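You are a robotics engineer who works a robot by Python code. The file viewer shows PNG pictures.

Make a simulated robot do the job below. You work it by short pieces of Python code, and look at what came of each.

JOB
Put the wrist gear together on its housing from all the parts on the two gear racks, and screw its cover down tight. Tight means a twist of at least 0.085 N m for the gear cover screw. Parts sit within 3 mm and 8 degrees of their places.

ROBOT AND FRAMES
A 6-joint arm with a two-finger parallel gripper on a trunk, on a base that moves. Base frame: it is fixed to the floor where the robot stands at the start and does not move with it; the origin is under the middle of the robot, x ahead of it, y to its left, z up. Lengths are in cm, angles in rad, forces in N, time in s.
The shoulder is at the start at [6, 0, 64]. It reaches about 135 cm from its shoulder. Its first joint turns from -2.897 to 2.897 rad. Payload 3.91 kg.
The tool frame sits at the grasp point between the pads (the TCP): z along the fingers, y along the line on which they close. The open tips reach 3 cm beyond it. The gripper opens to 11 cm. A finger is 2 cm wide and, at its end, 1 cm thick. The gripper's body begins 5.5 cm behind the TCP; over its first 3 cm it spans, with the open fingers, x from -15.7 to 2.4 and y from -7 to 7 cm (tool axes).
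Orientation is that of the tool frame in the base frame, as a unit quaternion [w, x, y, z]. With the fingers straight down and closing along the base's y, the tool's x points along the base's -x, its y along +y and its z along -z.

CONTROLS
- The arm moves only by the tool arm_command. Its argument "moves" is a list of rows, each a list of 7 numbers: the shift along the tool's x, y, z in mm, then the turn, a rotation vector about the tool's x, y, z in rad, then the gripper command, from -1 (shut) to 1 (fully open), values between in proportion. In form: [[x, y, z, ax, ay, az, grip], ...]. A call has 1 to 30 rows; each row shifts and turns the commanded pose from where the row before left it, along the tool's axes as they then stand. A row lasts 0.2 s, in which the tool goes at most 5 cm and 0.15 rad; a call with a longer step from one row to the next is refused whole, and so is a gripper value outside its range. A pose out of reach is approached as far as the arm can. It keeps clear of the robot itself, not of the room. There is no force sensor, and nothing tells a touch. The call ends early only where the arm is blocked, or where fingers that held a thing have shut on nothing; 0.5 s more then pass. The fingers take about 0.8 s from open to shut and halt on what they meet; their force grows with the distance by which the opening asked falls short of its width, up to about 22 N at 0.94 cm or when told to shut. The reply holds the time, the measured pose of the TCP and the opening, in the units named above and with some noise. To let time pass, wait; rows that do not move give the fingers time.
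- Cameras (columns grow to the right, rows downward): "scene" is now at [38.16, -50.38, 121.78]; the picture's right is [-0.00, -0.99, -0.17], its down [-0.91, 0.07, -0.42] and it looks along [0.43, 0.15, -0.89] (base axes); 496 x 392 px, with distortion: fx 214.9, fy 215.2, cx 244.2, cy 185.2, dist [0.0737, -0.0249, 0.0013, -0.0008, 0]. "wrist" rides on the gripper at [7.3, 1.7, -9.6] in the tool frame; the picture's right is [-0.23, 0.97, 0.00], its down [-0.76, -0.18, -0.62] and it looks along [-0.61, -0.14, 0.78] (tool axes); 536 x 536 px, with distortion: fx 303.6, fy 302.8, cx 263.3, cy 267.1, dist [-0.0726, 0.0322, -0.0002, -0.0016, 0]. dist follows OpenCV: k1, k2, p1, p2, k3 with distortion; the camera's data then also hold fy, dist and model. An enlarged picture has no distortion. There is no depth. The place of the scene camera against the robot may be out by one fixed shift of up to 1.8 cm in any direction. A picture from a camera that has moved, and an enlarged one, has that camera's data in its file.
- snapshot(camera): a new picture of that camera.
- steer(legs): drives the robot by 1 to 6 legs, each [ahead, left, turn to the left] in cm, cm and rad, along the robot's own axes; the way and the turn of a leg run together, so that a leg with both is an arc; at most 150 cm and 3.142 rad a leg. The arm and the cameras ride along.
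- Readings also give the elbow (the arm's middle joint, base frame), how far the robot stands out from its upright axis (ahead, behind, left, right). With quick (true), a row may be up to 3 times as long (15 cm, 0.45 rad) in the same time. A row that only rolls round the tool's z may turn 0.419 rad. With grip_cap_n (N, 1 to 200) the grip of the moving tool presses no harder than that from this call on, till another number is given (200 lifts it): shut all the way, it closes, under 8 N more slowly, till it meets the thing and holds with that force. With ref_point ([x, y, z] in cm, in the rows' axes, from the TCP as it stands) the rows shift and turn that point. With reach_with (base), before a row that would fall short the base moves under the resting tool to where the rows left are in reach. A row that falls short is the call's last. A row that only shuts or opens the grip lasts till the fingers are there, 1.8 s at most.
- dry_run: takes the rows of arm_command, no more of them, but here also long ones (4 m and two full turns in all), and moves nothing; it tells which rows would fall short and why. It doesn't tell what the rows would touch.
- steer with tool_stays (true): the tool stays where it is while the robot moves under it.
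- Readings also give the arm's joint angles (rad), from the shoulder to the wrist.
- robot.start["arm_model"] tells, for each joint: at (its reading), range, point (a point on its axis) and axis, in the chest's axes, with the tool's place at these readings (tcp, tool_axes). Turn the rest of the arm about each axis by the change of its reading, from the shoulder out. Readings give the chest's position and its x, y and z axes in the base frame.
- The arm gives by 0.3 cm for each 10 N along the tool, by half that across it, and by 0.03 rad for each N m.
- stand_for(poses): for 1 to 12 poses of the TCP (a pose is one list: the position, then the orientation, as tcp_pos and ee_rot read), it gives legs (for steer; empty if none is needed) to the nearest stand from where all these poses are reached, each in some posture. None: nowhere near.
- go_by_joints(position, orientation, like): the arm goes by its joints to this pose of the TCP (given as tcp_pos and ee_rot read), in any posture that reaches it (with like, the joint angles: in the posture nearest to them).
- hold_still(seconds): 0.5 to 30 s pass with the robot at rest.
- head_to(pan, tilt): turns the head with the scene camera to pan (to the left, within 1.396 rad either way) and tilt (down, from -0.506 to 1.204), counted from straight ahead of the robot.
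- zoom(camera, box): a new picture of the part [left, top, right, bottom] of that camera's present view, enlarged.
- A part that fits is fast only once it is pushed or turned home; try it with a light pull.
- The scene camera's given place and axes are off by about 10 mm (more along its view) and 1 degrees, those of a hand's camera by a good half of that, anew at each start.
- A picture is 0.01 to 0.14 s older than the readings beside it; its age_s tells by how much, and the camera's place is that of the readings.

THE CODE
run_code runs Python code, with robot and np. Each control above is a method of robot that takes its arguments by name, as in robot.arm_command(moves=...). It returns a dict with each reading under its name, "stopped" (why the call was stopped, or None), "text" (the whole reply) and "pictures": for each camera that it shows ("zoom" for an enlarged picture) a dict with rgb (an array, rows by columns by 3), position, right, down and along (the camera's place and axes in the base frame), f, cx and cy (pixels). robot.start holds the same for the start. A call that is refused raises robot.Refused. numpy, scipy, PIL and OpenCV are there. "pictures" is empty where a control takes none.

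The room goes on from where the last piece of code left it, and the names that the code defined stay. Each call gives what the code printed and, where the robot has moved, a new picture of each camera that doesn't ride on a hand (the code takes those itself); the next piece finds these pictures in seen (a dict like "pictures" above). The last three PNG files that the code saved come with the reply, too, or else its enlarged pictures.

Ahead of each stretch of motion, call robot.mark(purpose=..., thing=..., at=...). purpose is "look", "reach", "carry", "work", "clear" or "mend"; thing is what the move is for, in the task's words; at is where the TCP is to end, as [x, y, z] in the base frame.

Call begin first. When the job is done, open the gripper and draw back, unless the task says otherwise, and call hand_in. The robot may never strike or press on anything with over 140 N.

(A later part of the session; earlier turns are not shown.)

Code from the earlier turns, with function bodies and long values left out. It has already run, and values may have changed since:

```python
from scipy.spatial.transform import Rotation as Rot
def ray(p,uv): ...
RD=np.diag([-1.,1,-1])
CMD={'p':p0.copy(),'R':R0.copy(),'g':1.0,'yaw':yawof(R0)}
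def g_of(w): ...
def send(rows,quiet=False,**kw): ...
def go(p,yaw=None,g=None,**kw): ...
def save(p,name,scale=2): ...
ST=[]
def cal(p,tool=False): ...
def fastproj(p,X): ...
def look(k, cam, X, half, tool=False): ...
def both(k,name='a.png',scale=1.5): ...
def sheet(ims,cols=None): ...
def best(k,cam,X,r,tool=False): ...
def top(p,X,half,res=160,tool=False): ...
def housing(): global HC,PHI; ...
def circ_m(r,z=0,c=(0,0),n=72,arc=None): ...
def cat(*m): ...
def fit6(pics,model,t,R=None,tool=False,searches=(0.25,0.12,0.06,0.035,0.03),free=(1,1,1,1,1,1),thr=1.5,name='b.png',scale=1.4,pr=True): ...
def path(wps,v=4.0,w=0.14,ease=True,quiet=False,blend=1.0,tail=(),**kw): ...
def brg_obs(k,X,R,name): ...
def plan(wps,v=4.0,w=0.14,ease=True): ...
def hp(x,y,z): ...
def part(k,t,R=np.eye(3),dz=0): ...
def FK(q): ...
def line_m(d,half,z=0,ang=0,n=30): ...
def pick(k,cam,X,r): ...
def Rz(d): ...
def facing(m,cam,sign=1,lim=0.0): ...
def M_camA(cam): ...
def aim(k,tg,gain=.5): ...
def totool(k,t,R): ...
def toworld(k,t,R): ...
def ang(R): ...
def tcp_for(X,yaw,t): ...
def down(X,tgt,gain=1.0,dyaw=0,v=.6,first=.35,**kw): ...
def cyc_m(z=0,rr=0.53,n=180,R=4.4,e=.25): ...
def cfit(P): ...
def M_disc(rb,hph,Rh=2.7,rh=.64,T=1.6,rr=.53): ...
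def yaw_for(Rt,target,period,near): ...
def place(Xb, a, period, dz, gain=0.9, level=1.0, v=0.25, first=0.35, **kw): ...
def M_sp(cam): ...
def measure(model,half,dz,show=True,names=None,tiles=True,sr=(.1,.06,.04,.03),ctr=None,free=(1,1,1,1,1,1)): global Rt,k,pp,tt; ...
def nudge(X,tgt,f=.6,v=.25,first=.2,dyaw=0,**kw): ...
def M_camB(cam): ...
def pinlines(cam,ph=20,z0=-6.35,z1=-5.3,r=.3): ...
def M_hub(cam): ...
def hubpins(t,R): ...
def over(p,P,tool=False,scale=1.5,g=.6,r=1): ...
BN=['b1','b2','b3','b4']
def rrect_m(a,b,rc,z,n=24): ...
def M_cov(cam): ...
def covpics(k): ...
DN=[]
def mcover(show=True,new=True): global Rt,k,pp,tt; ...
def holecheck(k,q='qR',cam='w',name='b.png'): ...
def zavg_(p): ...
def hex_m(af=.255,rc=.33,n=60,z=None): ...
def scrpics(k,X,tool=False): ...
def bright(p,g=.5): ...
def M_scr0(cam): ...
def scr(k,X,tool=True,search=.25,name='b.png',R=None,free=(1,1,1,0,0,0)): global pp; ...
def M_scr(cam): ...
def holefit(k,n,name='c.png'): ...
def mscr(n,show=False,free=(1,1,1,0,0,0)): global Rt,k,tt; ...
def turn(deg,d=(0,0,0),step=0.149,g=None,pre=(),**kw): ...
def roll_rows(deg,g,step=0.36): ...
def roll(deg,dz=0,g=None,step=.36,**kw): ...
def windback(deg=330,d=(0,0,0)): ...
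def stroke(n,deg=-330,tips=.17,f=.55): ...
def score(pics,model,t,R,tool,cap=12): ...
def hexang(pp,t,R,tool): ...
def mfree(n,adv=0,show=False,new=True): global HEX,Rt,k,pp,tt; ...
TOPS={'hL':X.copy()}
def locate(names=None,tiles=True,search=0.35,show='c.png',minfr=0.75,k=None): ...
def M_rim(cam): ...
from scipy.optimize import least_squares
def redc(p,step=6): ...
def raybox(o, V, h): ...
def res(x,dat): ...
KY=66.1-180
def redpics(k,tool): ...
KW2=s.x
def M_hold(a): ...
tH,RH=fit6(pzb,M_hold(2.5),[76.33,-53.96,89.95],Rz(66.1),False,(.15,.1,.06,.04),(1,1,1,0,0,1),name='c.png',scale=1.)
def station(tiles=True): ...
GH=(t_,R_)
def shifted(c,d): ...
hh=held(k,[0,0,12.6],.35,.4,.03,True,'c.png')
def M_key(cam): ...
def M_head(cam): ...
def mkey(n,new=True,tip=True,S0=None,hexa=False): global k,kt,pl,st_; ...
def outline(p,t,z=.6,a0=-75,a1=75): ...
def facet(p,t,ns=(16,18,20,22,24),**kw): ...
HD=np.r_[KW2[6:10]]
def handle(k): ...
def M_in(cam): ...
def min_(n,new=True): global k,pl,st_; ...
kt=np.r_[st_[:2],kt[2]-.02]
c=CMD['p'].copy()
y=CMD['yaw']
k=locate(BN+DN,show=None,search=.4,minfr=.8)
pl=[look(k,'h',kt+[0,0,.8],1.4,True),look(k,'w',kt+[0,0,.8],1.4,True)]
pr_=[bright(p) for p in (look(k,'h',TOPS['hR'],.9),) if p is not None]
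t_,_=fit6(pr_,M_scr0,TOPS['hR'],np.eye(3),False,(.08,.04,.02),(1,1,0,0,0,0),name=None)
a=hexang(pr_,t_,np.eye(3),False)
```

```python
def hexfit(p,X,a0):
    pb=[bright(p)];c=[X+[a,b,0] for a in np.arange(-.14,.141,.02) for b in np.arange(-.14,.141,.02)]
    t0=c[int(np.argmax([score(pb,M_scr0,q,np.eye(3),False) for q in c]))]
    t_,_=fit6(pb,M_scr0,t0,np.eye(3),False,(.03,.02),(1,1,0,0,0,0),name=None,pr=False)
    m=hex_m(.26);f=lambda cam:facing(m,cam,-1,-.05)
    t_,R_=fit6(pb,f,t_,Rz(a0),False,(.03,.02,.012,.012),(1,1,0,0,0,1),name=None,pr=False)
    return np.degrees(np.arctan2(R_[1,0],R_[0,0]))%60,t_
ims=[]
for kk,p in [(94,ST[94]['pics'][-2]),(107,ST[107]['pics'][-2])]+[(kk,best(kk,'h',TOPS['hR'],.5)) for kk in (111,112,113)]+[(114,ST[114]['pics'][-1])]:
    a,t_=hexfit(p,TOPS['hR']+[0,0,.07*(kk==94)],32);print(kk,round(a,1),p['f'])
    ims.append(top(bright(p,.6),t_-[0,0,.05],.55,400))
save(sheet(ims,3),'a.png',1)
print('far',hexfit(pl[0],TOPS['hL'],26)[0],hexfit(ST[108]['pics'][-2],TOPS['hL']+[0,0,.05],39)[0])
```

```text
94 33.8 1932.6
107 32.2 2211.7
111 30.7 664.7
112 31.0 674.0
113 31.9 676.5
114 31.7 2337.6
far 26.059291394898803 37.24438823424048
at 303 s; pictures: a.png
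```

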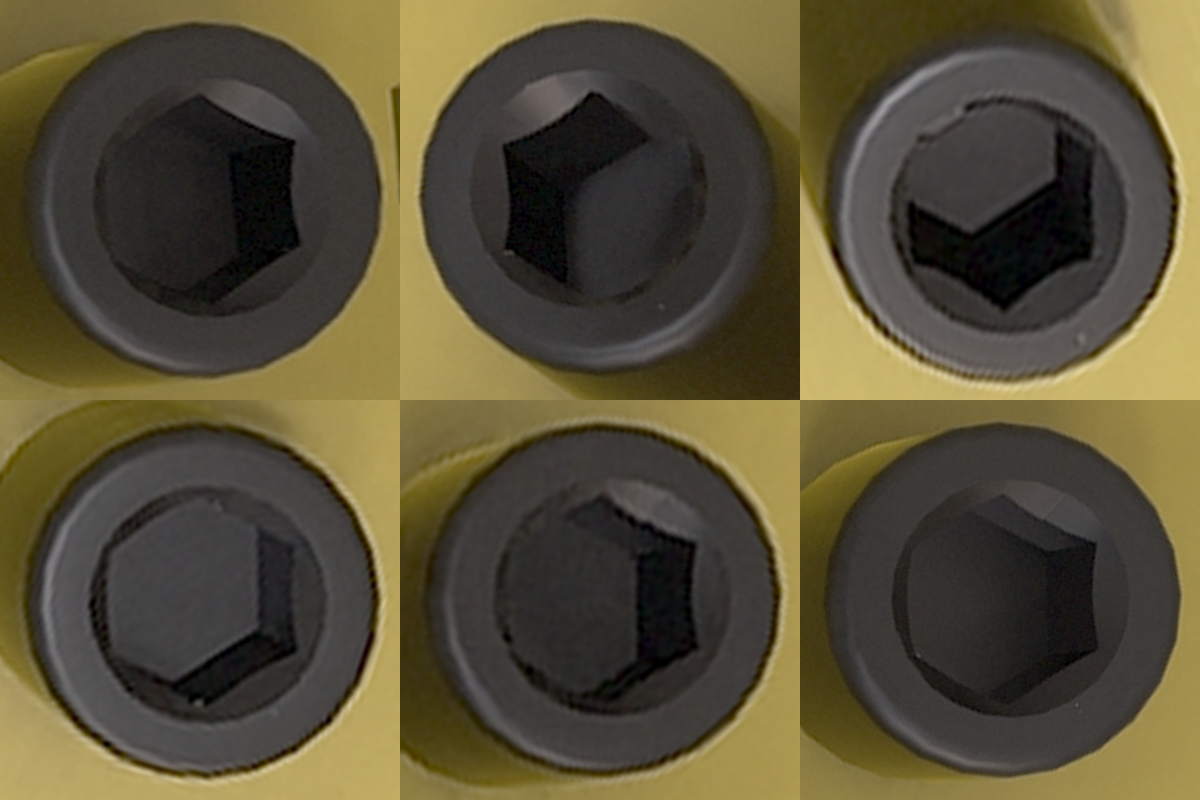

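```python
HO=np.array([76.325,-53.95,89.76])
c=CMD['p'].copy();y=CMD['yaw'];Y=KY-.55-.3
tg=tcp_for(HO+[0,0,1.2],Y,kt)-np.array([.2,.25,.18])
r=path([(c+(tg-c)*[.15,.12,0]+[0,0,.8],y+3,None),(c+(tg-c)*[.6,.58,0]+[0,0,.2],Y-5,None),(tg+(c-tg)*[.04,.04,0]+[0,0,1.0],Y,None),(tg,None,None)],v=3.0)
def mhold(new=True,tip=True):
    global k,kt,hh,pl
    if new:
        k=locate(BN,show=None,search=.5,minfr=.75)
        pl=[look(k,'h',kt+[0,0,.5],1.4,True),look(k,'w',kt+[0,0,.5],1.4,True)]
    pb=[bright(p,.4) for p in pl];M_=circ_m(.355,n=60)
    t0=totool(k,HO,np.eye(3))[0];c=[t0+[a,b,z] for a in np.arange(-.16,.161,.02) for b in np.arange(-.14,.141,.02) for z in np.arange(-.16,.161,.04)]
    t0=c[int(np.argmax([score(pb,M_,q,RD,True) for q in c]))]
    hh,_=fit6(pb,M_,t0,RD,True,(.03,.02,.015),(1,1,1,0,0,0),name=None)
    save(sheet([over(p,np.vstack([kt+M_key(RD.T@(cal(p,True)['position']-kt))[0]@RD.T,hh+M_[0]]),True,1.5,.4) for p in pl]),'b.png',1)
    D=ST[k]['R']@(kt-hh)-[0,0,.19];print('tip - mouth',D,'hole world',toworld(k,hh,RD)[0]);return D
D=mhold()
```

```text
t 305.9 tcp [76.38, -54.18, 101.98] yaw -114.50 err [0.261 0.095 0.365] roterr [-0.035 -0.158  0.255] w 1.55 j7 1.34 stop None
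st 115 [-0.096  0.013 -0.057] [-0.007  0.025  0.05 ] vs cmd [0.165 0.107 0.307] n 2 rms 1.09
pose [ 76.284 -54.167 101.923] yaw -114.45 tilt [ 0.133 -0.041]
fit [ 0.189 -0.1   12.143] axis(deg) [0. 0.] ang 180.00 fr [0.95, 0.82]
tip - mouth [ 0.015 -0.138  1.118] hole world [ 76.3   -53.962  89.779]
at 306 s; pictures: scene, b.png
```

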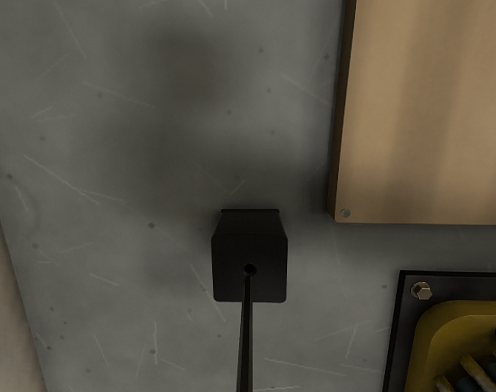

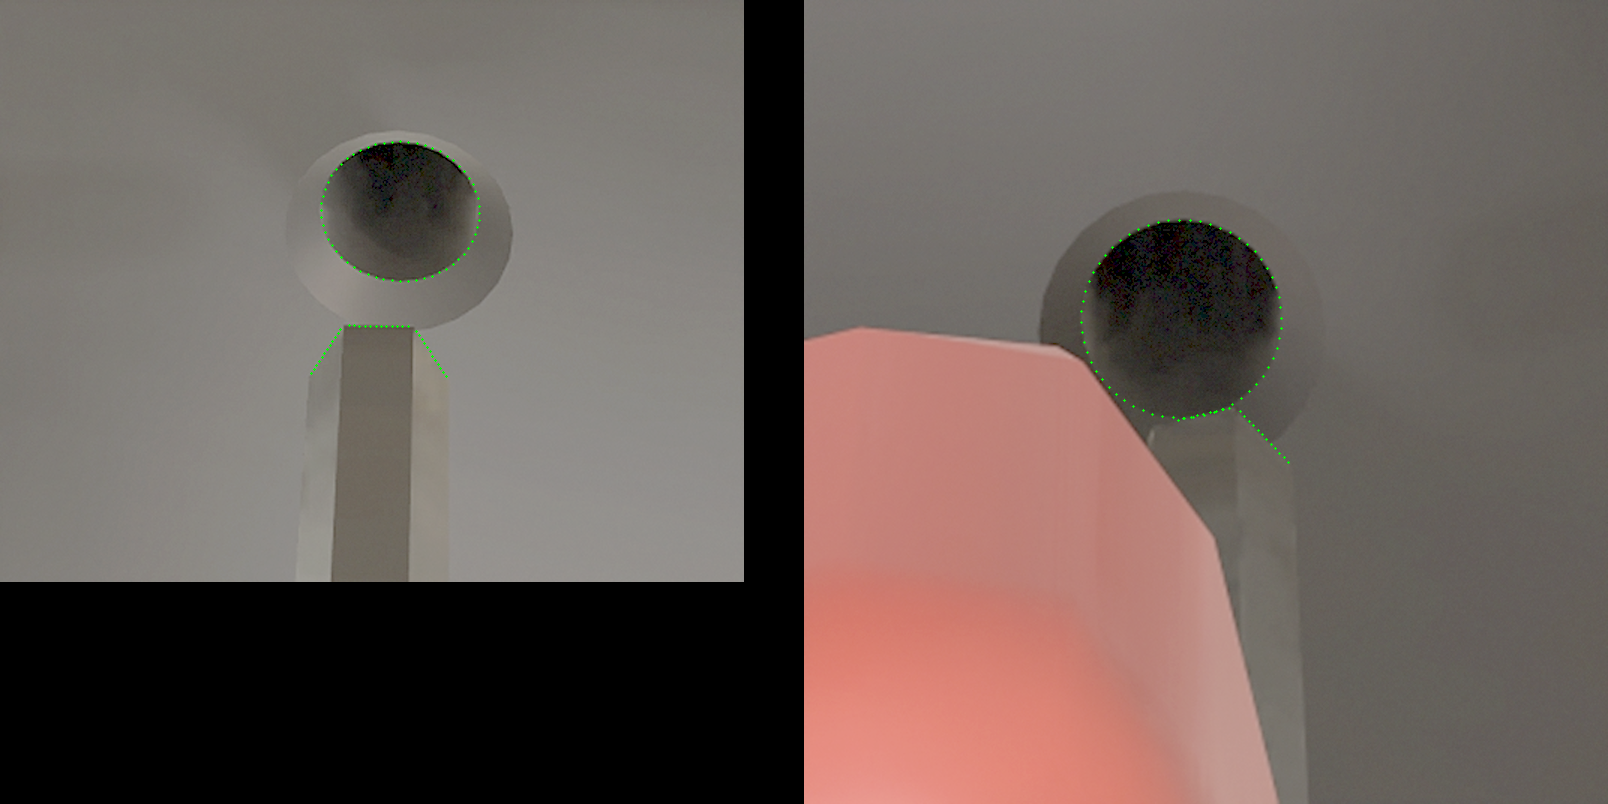

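```python
HO=toworld(k,hh,RD)[0]
c=CMD['p'].copy();d=np.array([-.012,.095,0])
r=path([(c+d+[0,0,-.6],None,None),(c+d+[0,0,-1.85],None,None)],v=.3)
if r['tcp_pos'][2]-CMD['p'][2]<.5:
    r=go(np.r_[CMD['p'][:2],96.53-.22],v=.7)
k=station();both(k);handle(k)
ph=look(k,'h',tH,3.6);ph2=look(k,'h',tH+[0,0,.5],1.3);pw_=look(k,'w',tH,3.6)
t_,R_=totool(k,tH,RH);t_,R_=fit6([bright(p) for p in (ph,ph2,pw_)],cat(M_hold(2.49),circ_m(.5,n=30)),t_,R_,True,(.25,.15,.08,.04),(1,1,1,0,0,1),scale=1.);print(GH[0])
```

```text
t 308.0 tcp [76.13, -54.02, 99.9] yaw -114.50 err [0.023 0.16  0.135] roterr [-0.035 -0.158  0.255] w 1.55 j7 1.34 stop None
t 309.7 tcp [76.36, -54.11, 96.59] yaw -114.50 err [0.253 0.07  0.28 ] roterr [-0.062  0.097  0.255] w 1.55 j7 1.342 stop None
handle in hand: xy [ 0.036 -0.037] lag 0.56 deg res 0.013 wrist lag 0.25 w 1.55
fit [ 0.049 -0.096  6.545] axis(deg) [-0.096 -0.062] ang -0.48 fr [0.69, 0.16, 0.64]
[0.007 0.025 6.603]
at 310 s; pictures: scene, a.png, b.png
```

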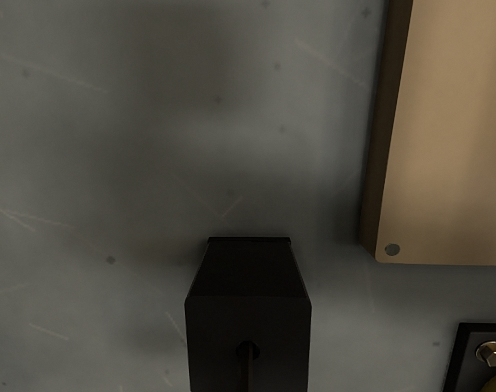

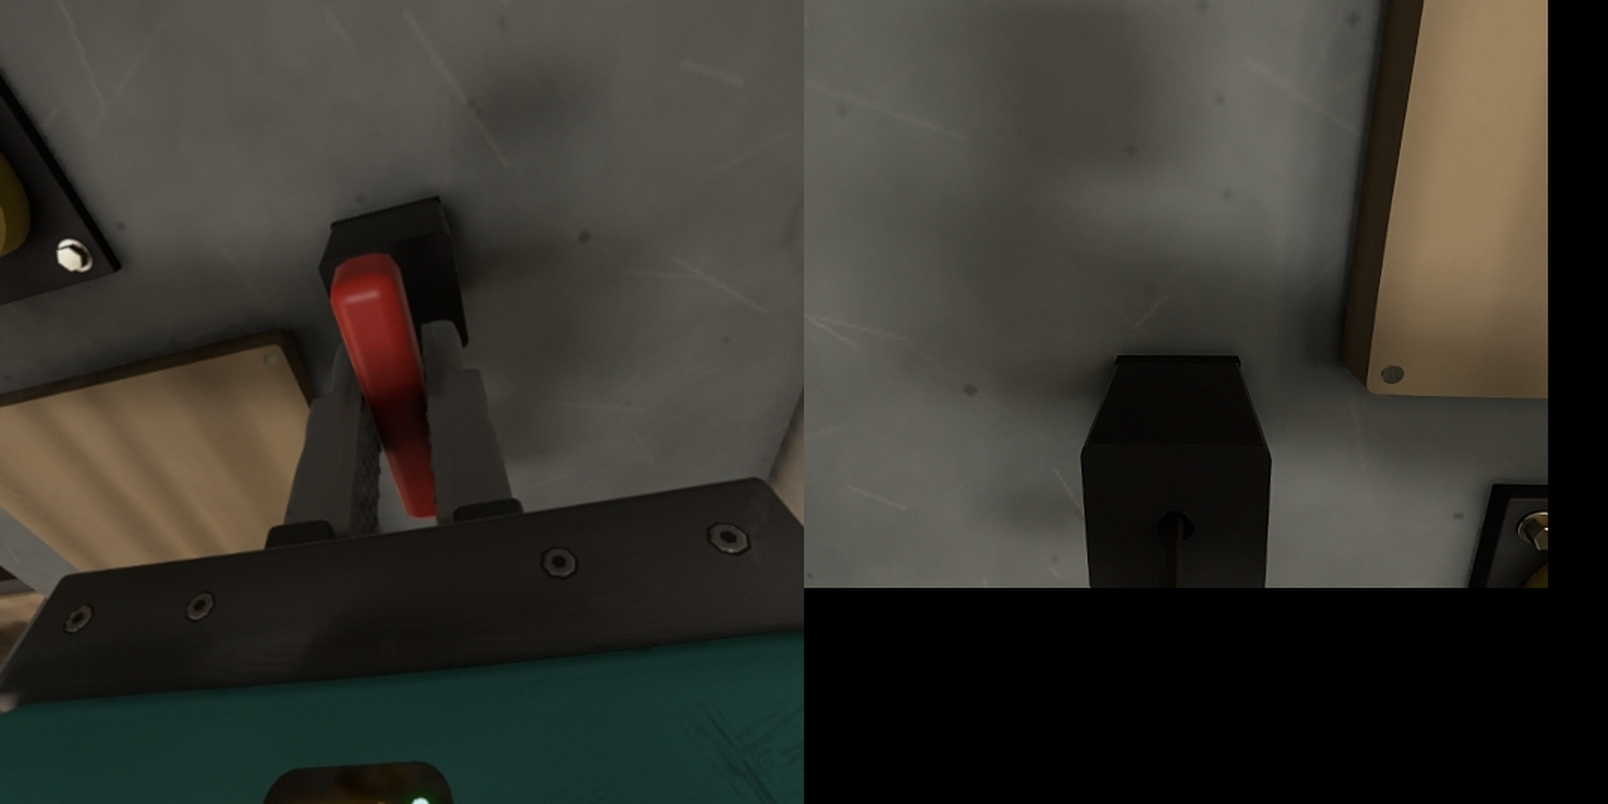

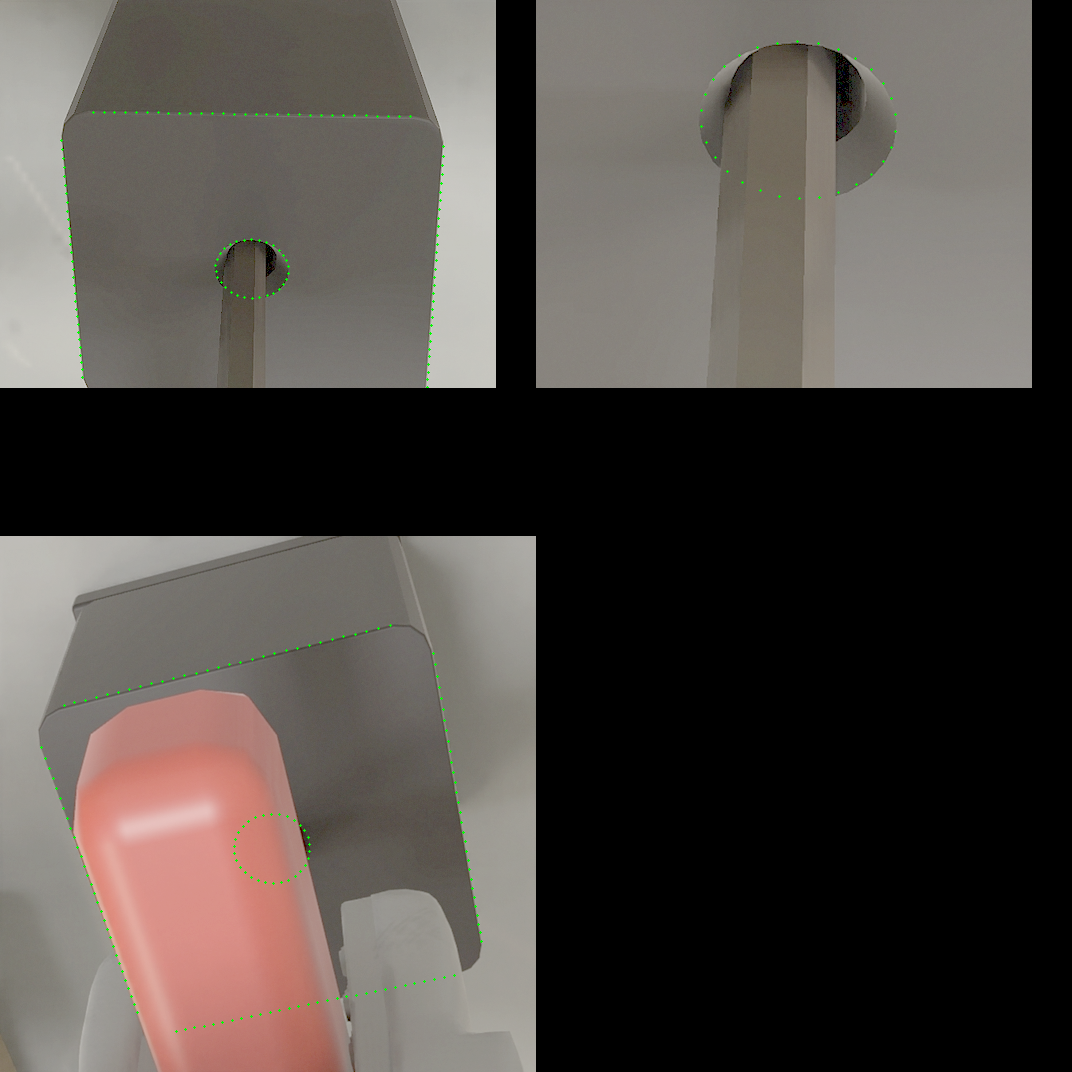

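```python
c=CMD['p'].copy();tg=np.array([56,-39,120.])
robot.mark(purpose='clear',thing='hex key',at=[float(x) for x in tg])
send([np.r_[np.zeros(6),g_of(4.5)]],quiet=True)
r=path([(c+[0,0,6.5],None,g_of(8)),(c+[-5,3.7,13],None,1),(tg,None,1)],v=3.5)
k=locate(BN+DN,show=None,search=.5,minfr=.75);both(k,scale=1.8)
pe=[look(k,'h',np.r_[HC[:2],91],11),look(k,'w',np.r_[HC[:2],91],11),look(k,'w',[76.33,-53.96,92.5],8),look(k,'h',[76.33,-53.96,92.5],8)]
save(sheet([bright(p,.7) for p in pe if p is not None],2),'b.png',1.5)
```

```text
t 313.4 tcp [56.31, -39.18, 119.98] yaw -114.08 err [ 0.31 -0.18 -0.02] roterr [0.193 0.124 0.668] w 11.0 j7 1.326 stop None
st 117 [ 0.011  0.094 -0.018] [-0.242  0.112  0.132] vs cmd [ 0.321 -0.086 -0.038] n 22 rms 0.65
pose [ 56.321 -39.086 119.962] yaw -113.95 tilt [-0.237 -0.05 ]
at 313 s; pictures: scene, a.png, b.png
```

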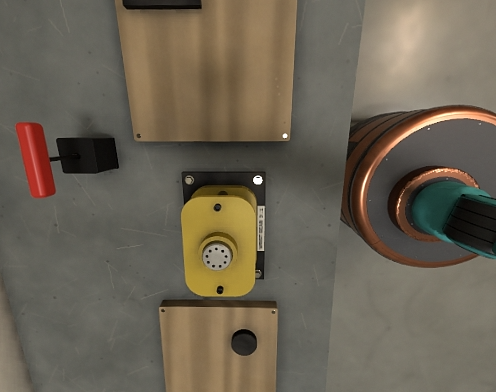

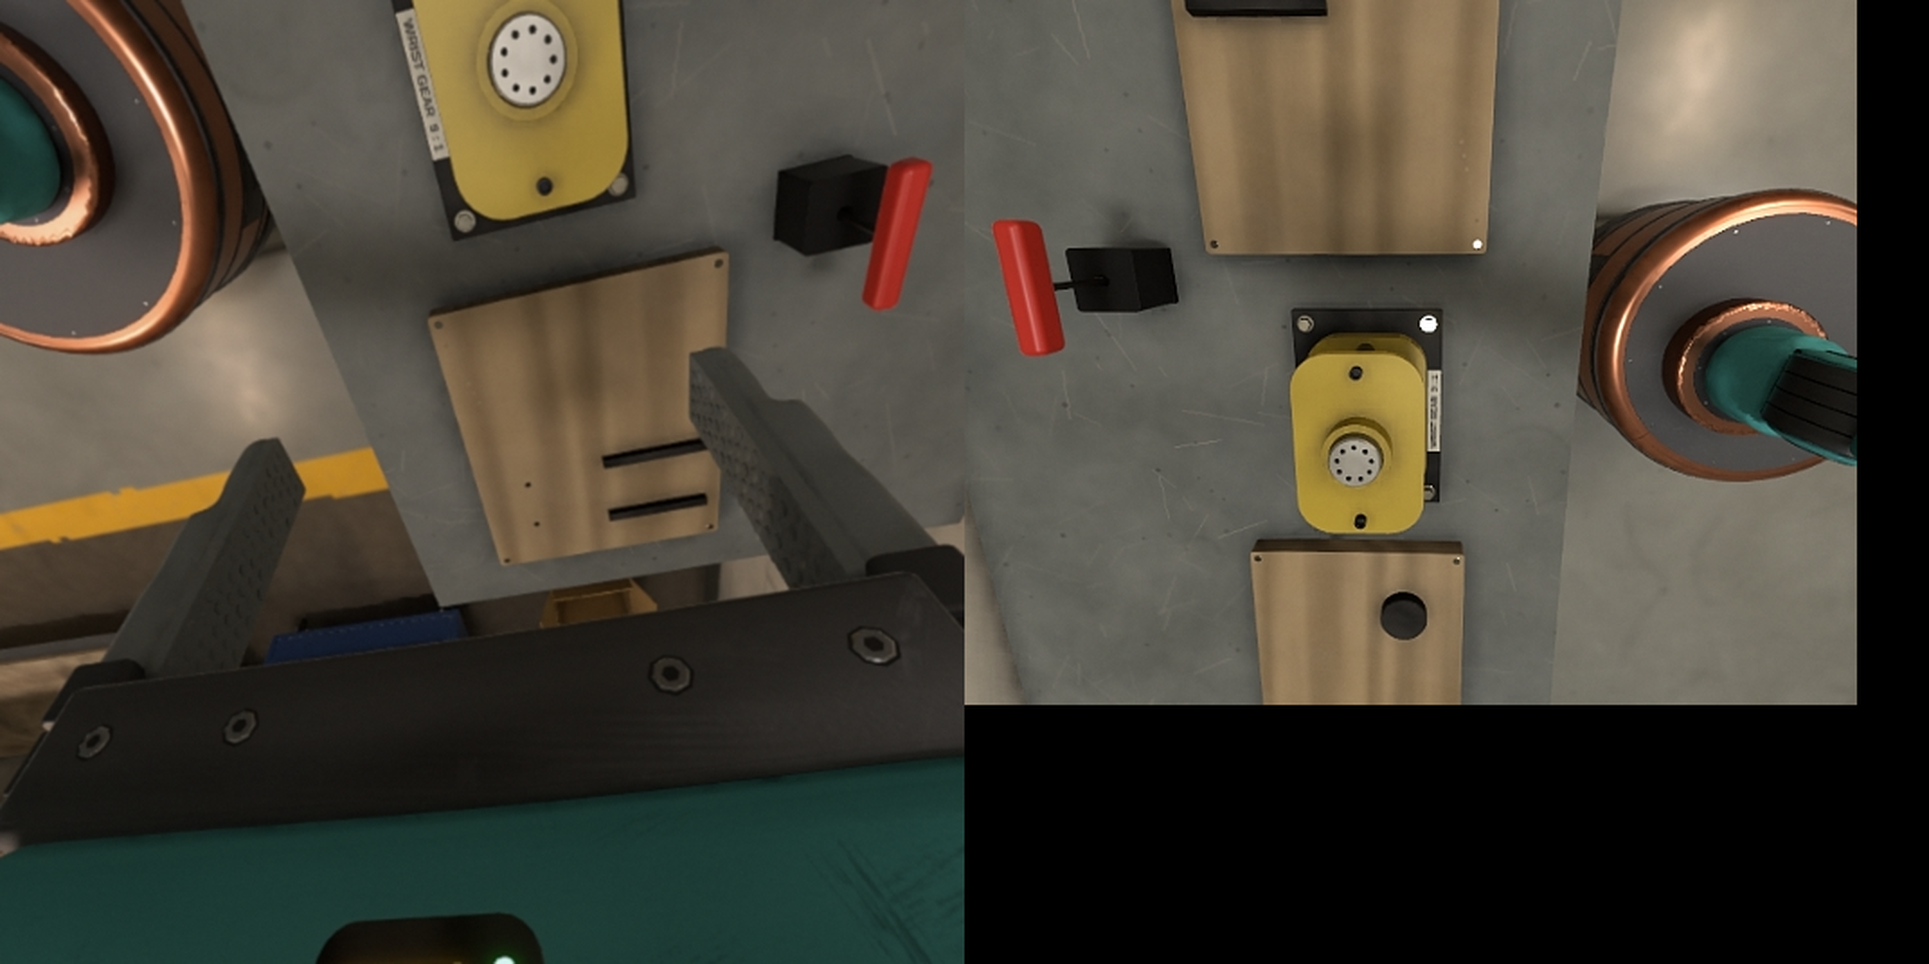

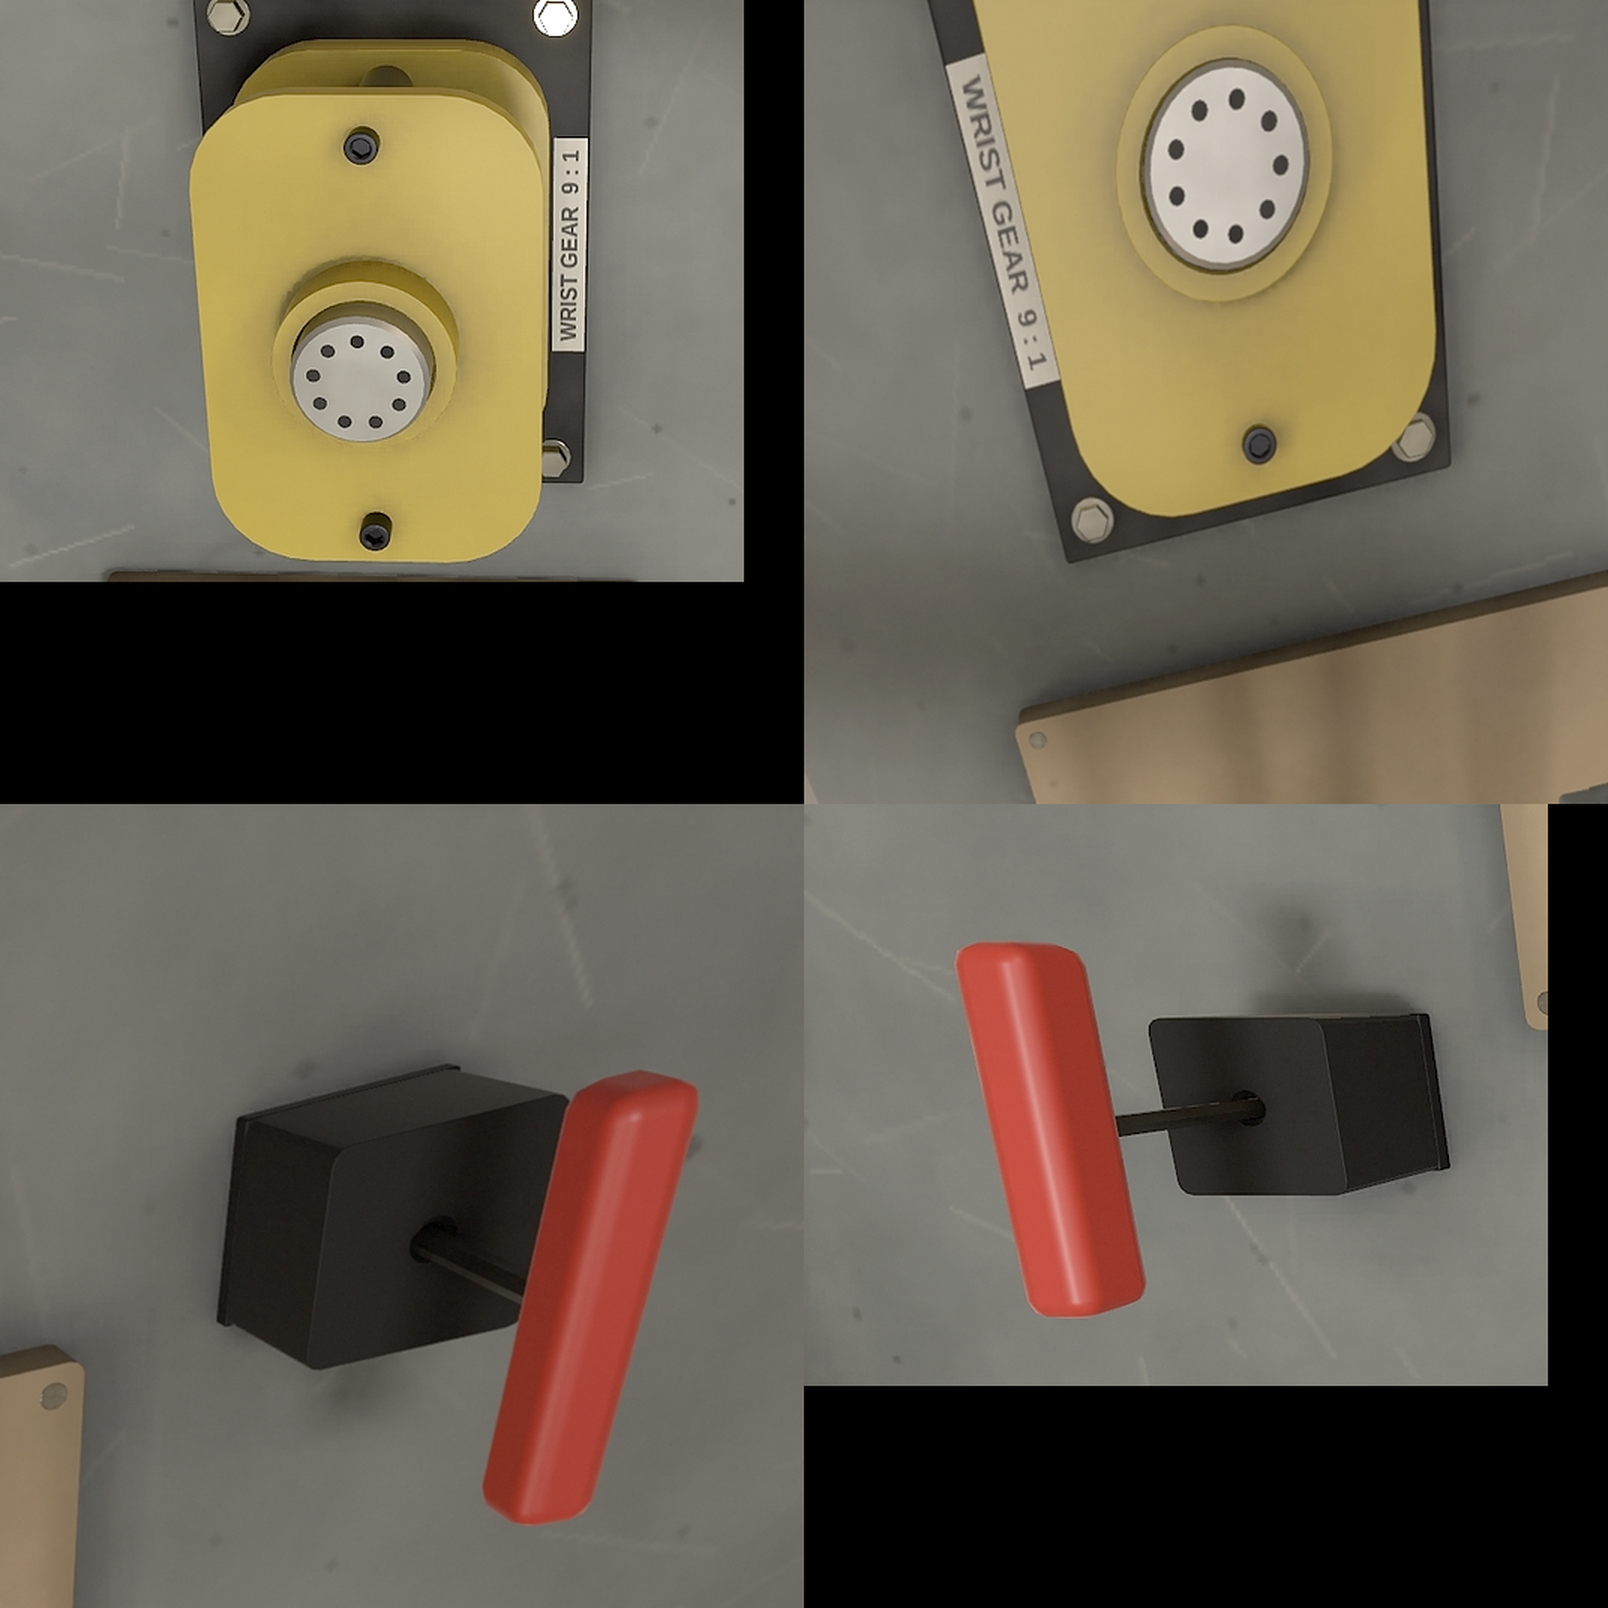

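```python
dd=[(np.array(cal(p)['position']),ray(cal(p),redc(p))) for p in pe[2:]]
s=least_squares(lambda x:res(np.r_[x,HD],dd),KW2[:6],loss='cauchy',f_scale=.08,x_scale=.1)
R=Rot.from_rotvec(s.x[3:6]).as_matrix();print('key',s.x[:3],s.x[:3]-KW2[:3],np.median(abs(s.fun)),'az',np.degrees(np.arctan2(R[1,0],R[0,0])),'axis',np.degrees(R[:2,2]))
for n,a0 in (('hR',32),('hL',26)):
    print(n,hexfit(look(k,'h',TOPS[n],1.2),TOPS[n],a0)[0])
# left rack: first full view and the latest ones
ctr=np.r_[HC[:2]+26*np.array([np.cos(np.radians(66.2)),np.sin(np.radians(66.2))]),86.75]
far=np.r_[HC[:2]+36*np.array([np.cos(np.radians(66.2)),np.sin(np.radians(66.2))]),86.75]
vs=[]
for kk,s_ in enumerate(ST):
    for key in 'WH':
        p=s_.get(key)
        if p is None: continue
        uv=fastproj(cal(p),np.array([ctr,far]));H,W=p['rgb'].shape[:2];H=330 if key=='W' else H
        if ((uv>15).all(1)&(uv[:,0]<W-15)&(uv[:,1]<H-10)).all(): vs.append((kk,key,p))
print([(a,b) for a,b,c in vs])
save(sheet([robot.start['pictures']['scene']]+[v[2] for v in vs[:1]+vs[-4:]],3),'a.png',1.2)
```

```text
key [ 76.015 -53.887  96.071] [-0.308  0.075 -0.13 ] 0.011455980514656516 az 66.32425388527895 axis [ 5.555 -3.426]
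hR 30.665969862212616
hL 25.234417126689657
[(14, 'W'), (14, 'H'), (15, 'W'), (15, 'H'), (21, 'H'), (22, 'H'), (23, 'H'), (24, 'H'), (29, 'W'), (30, 'W')]
at 313 s; pictures: a.png
```

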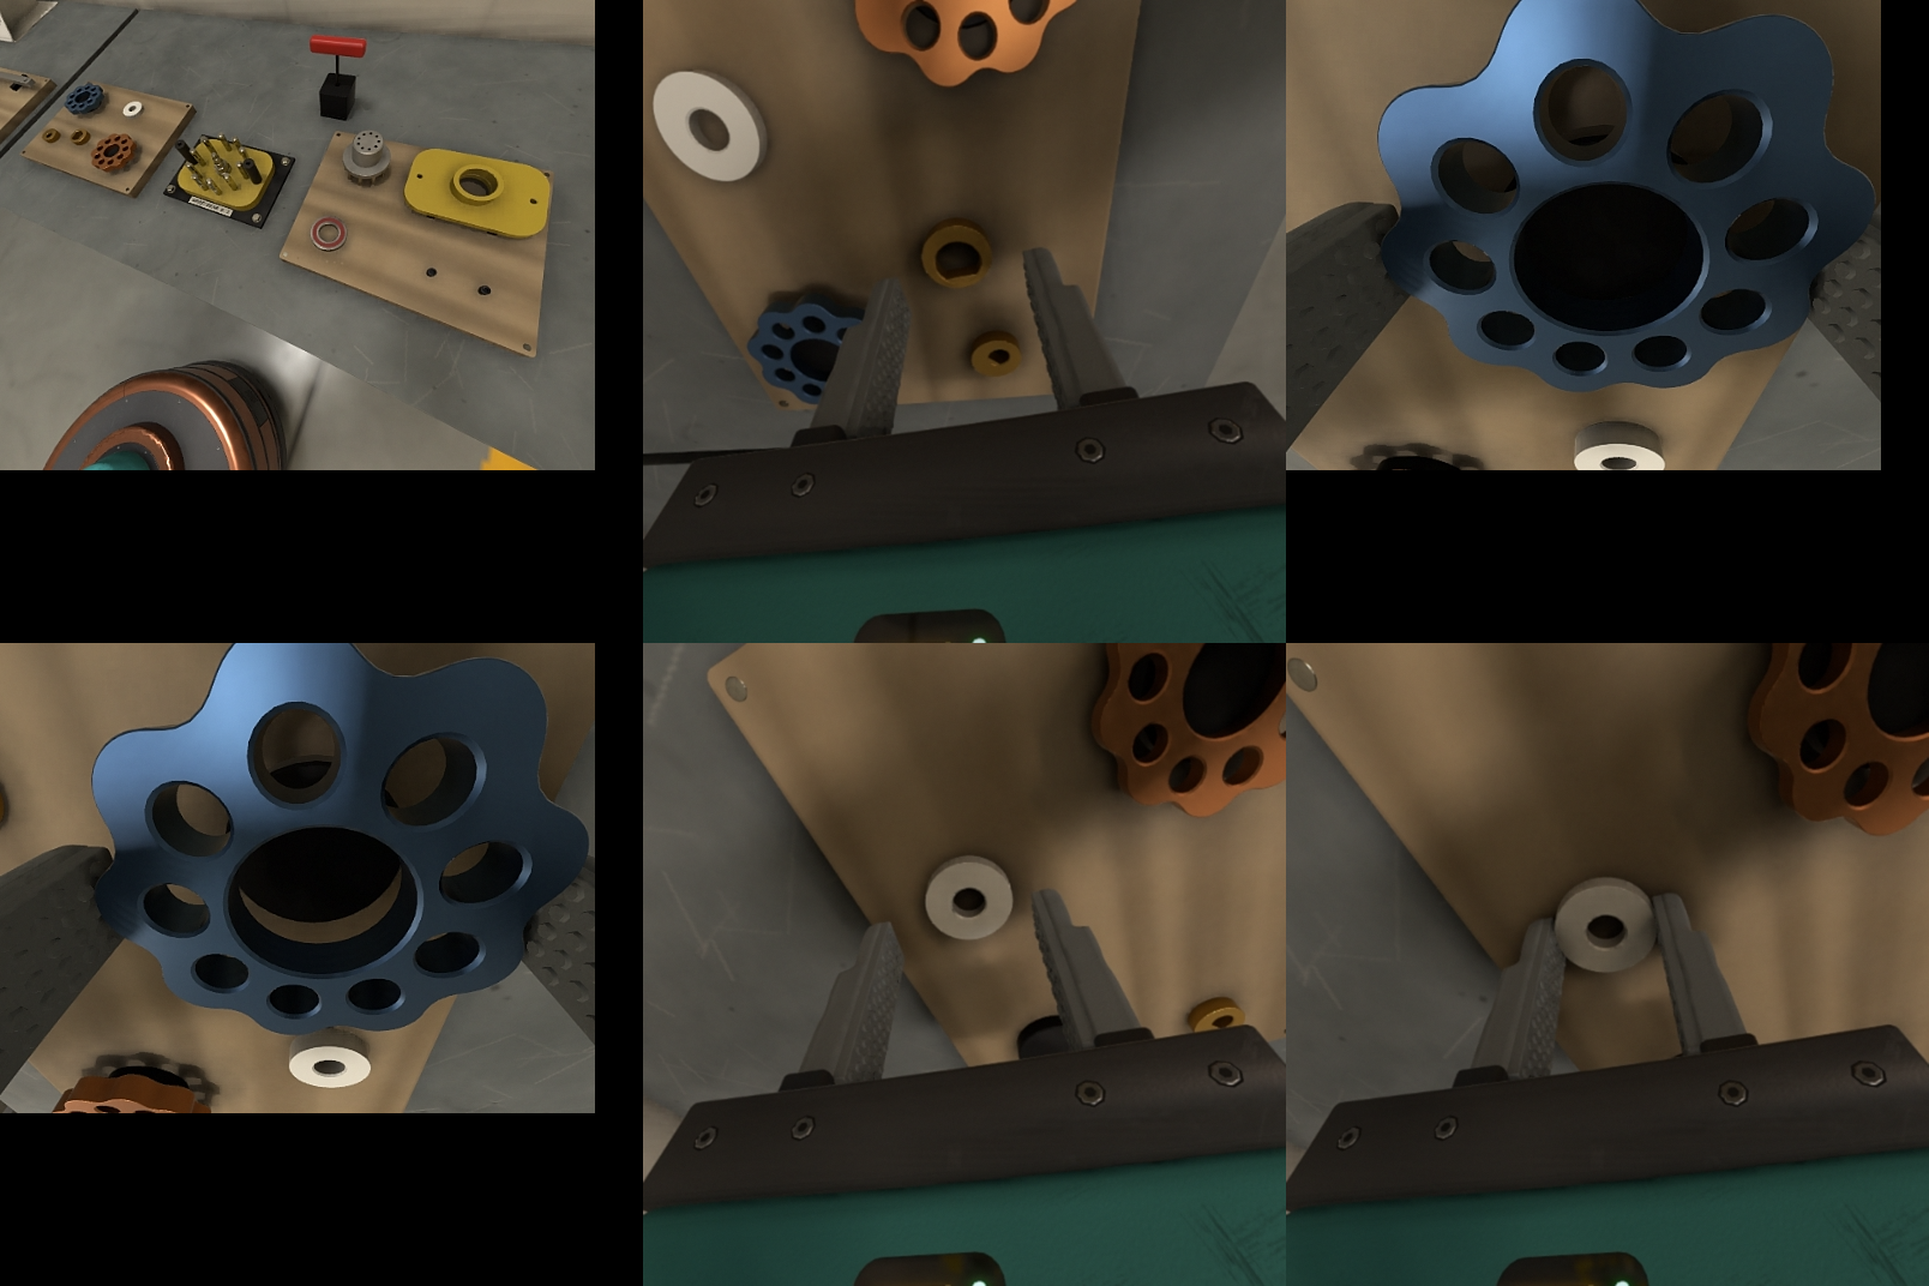

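Request:
hand_in()

```text
Handed in.
```

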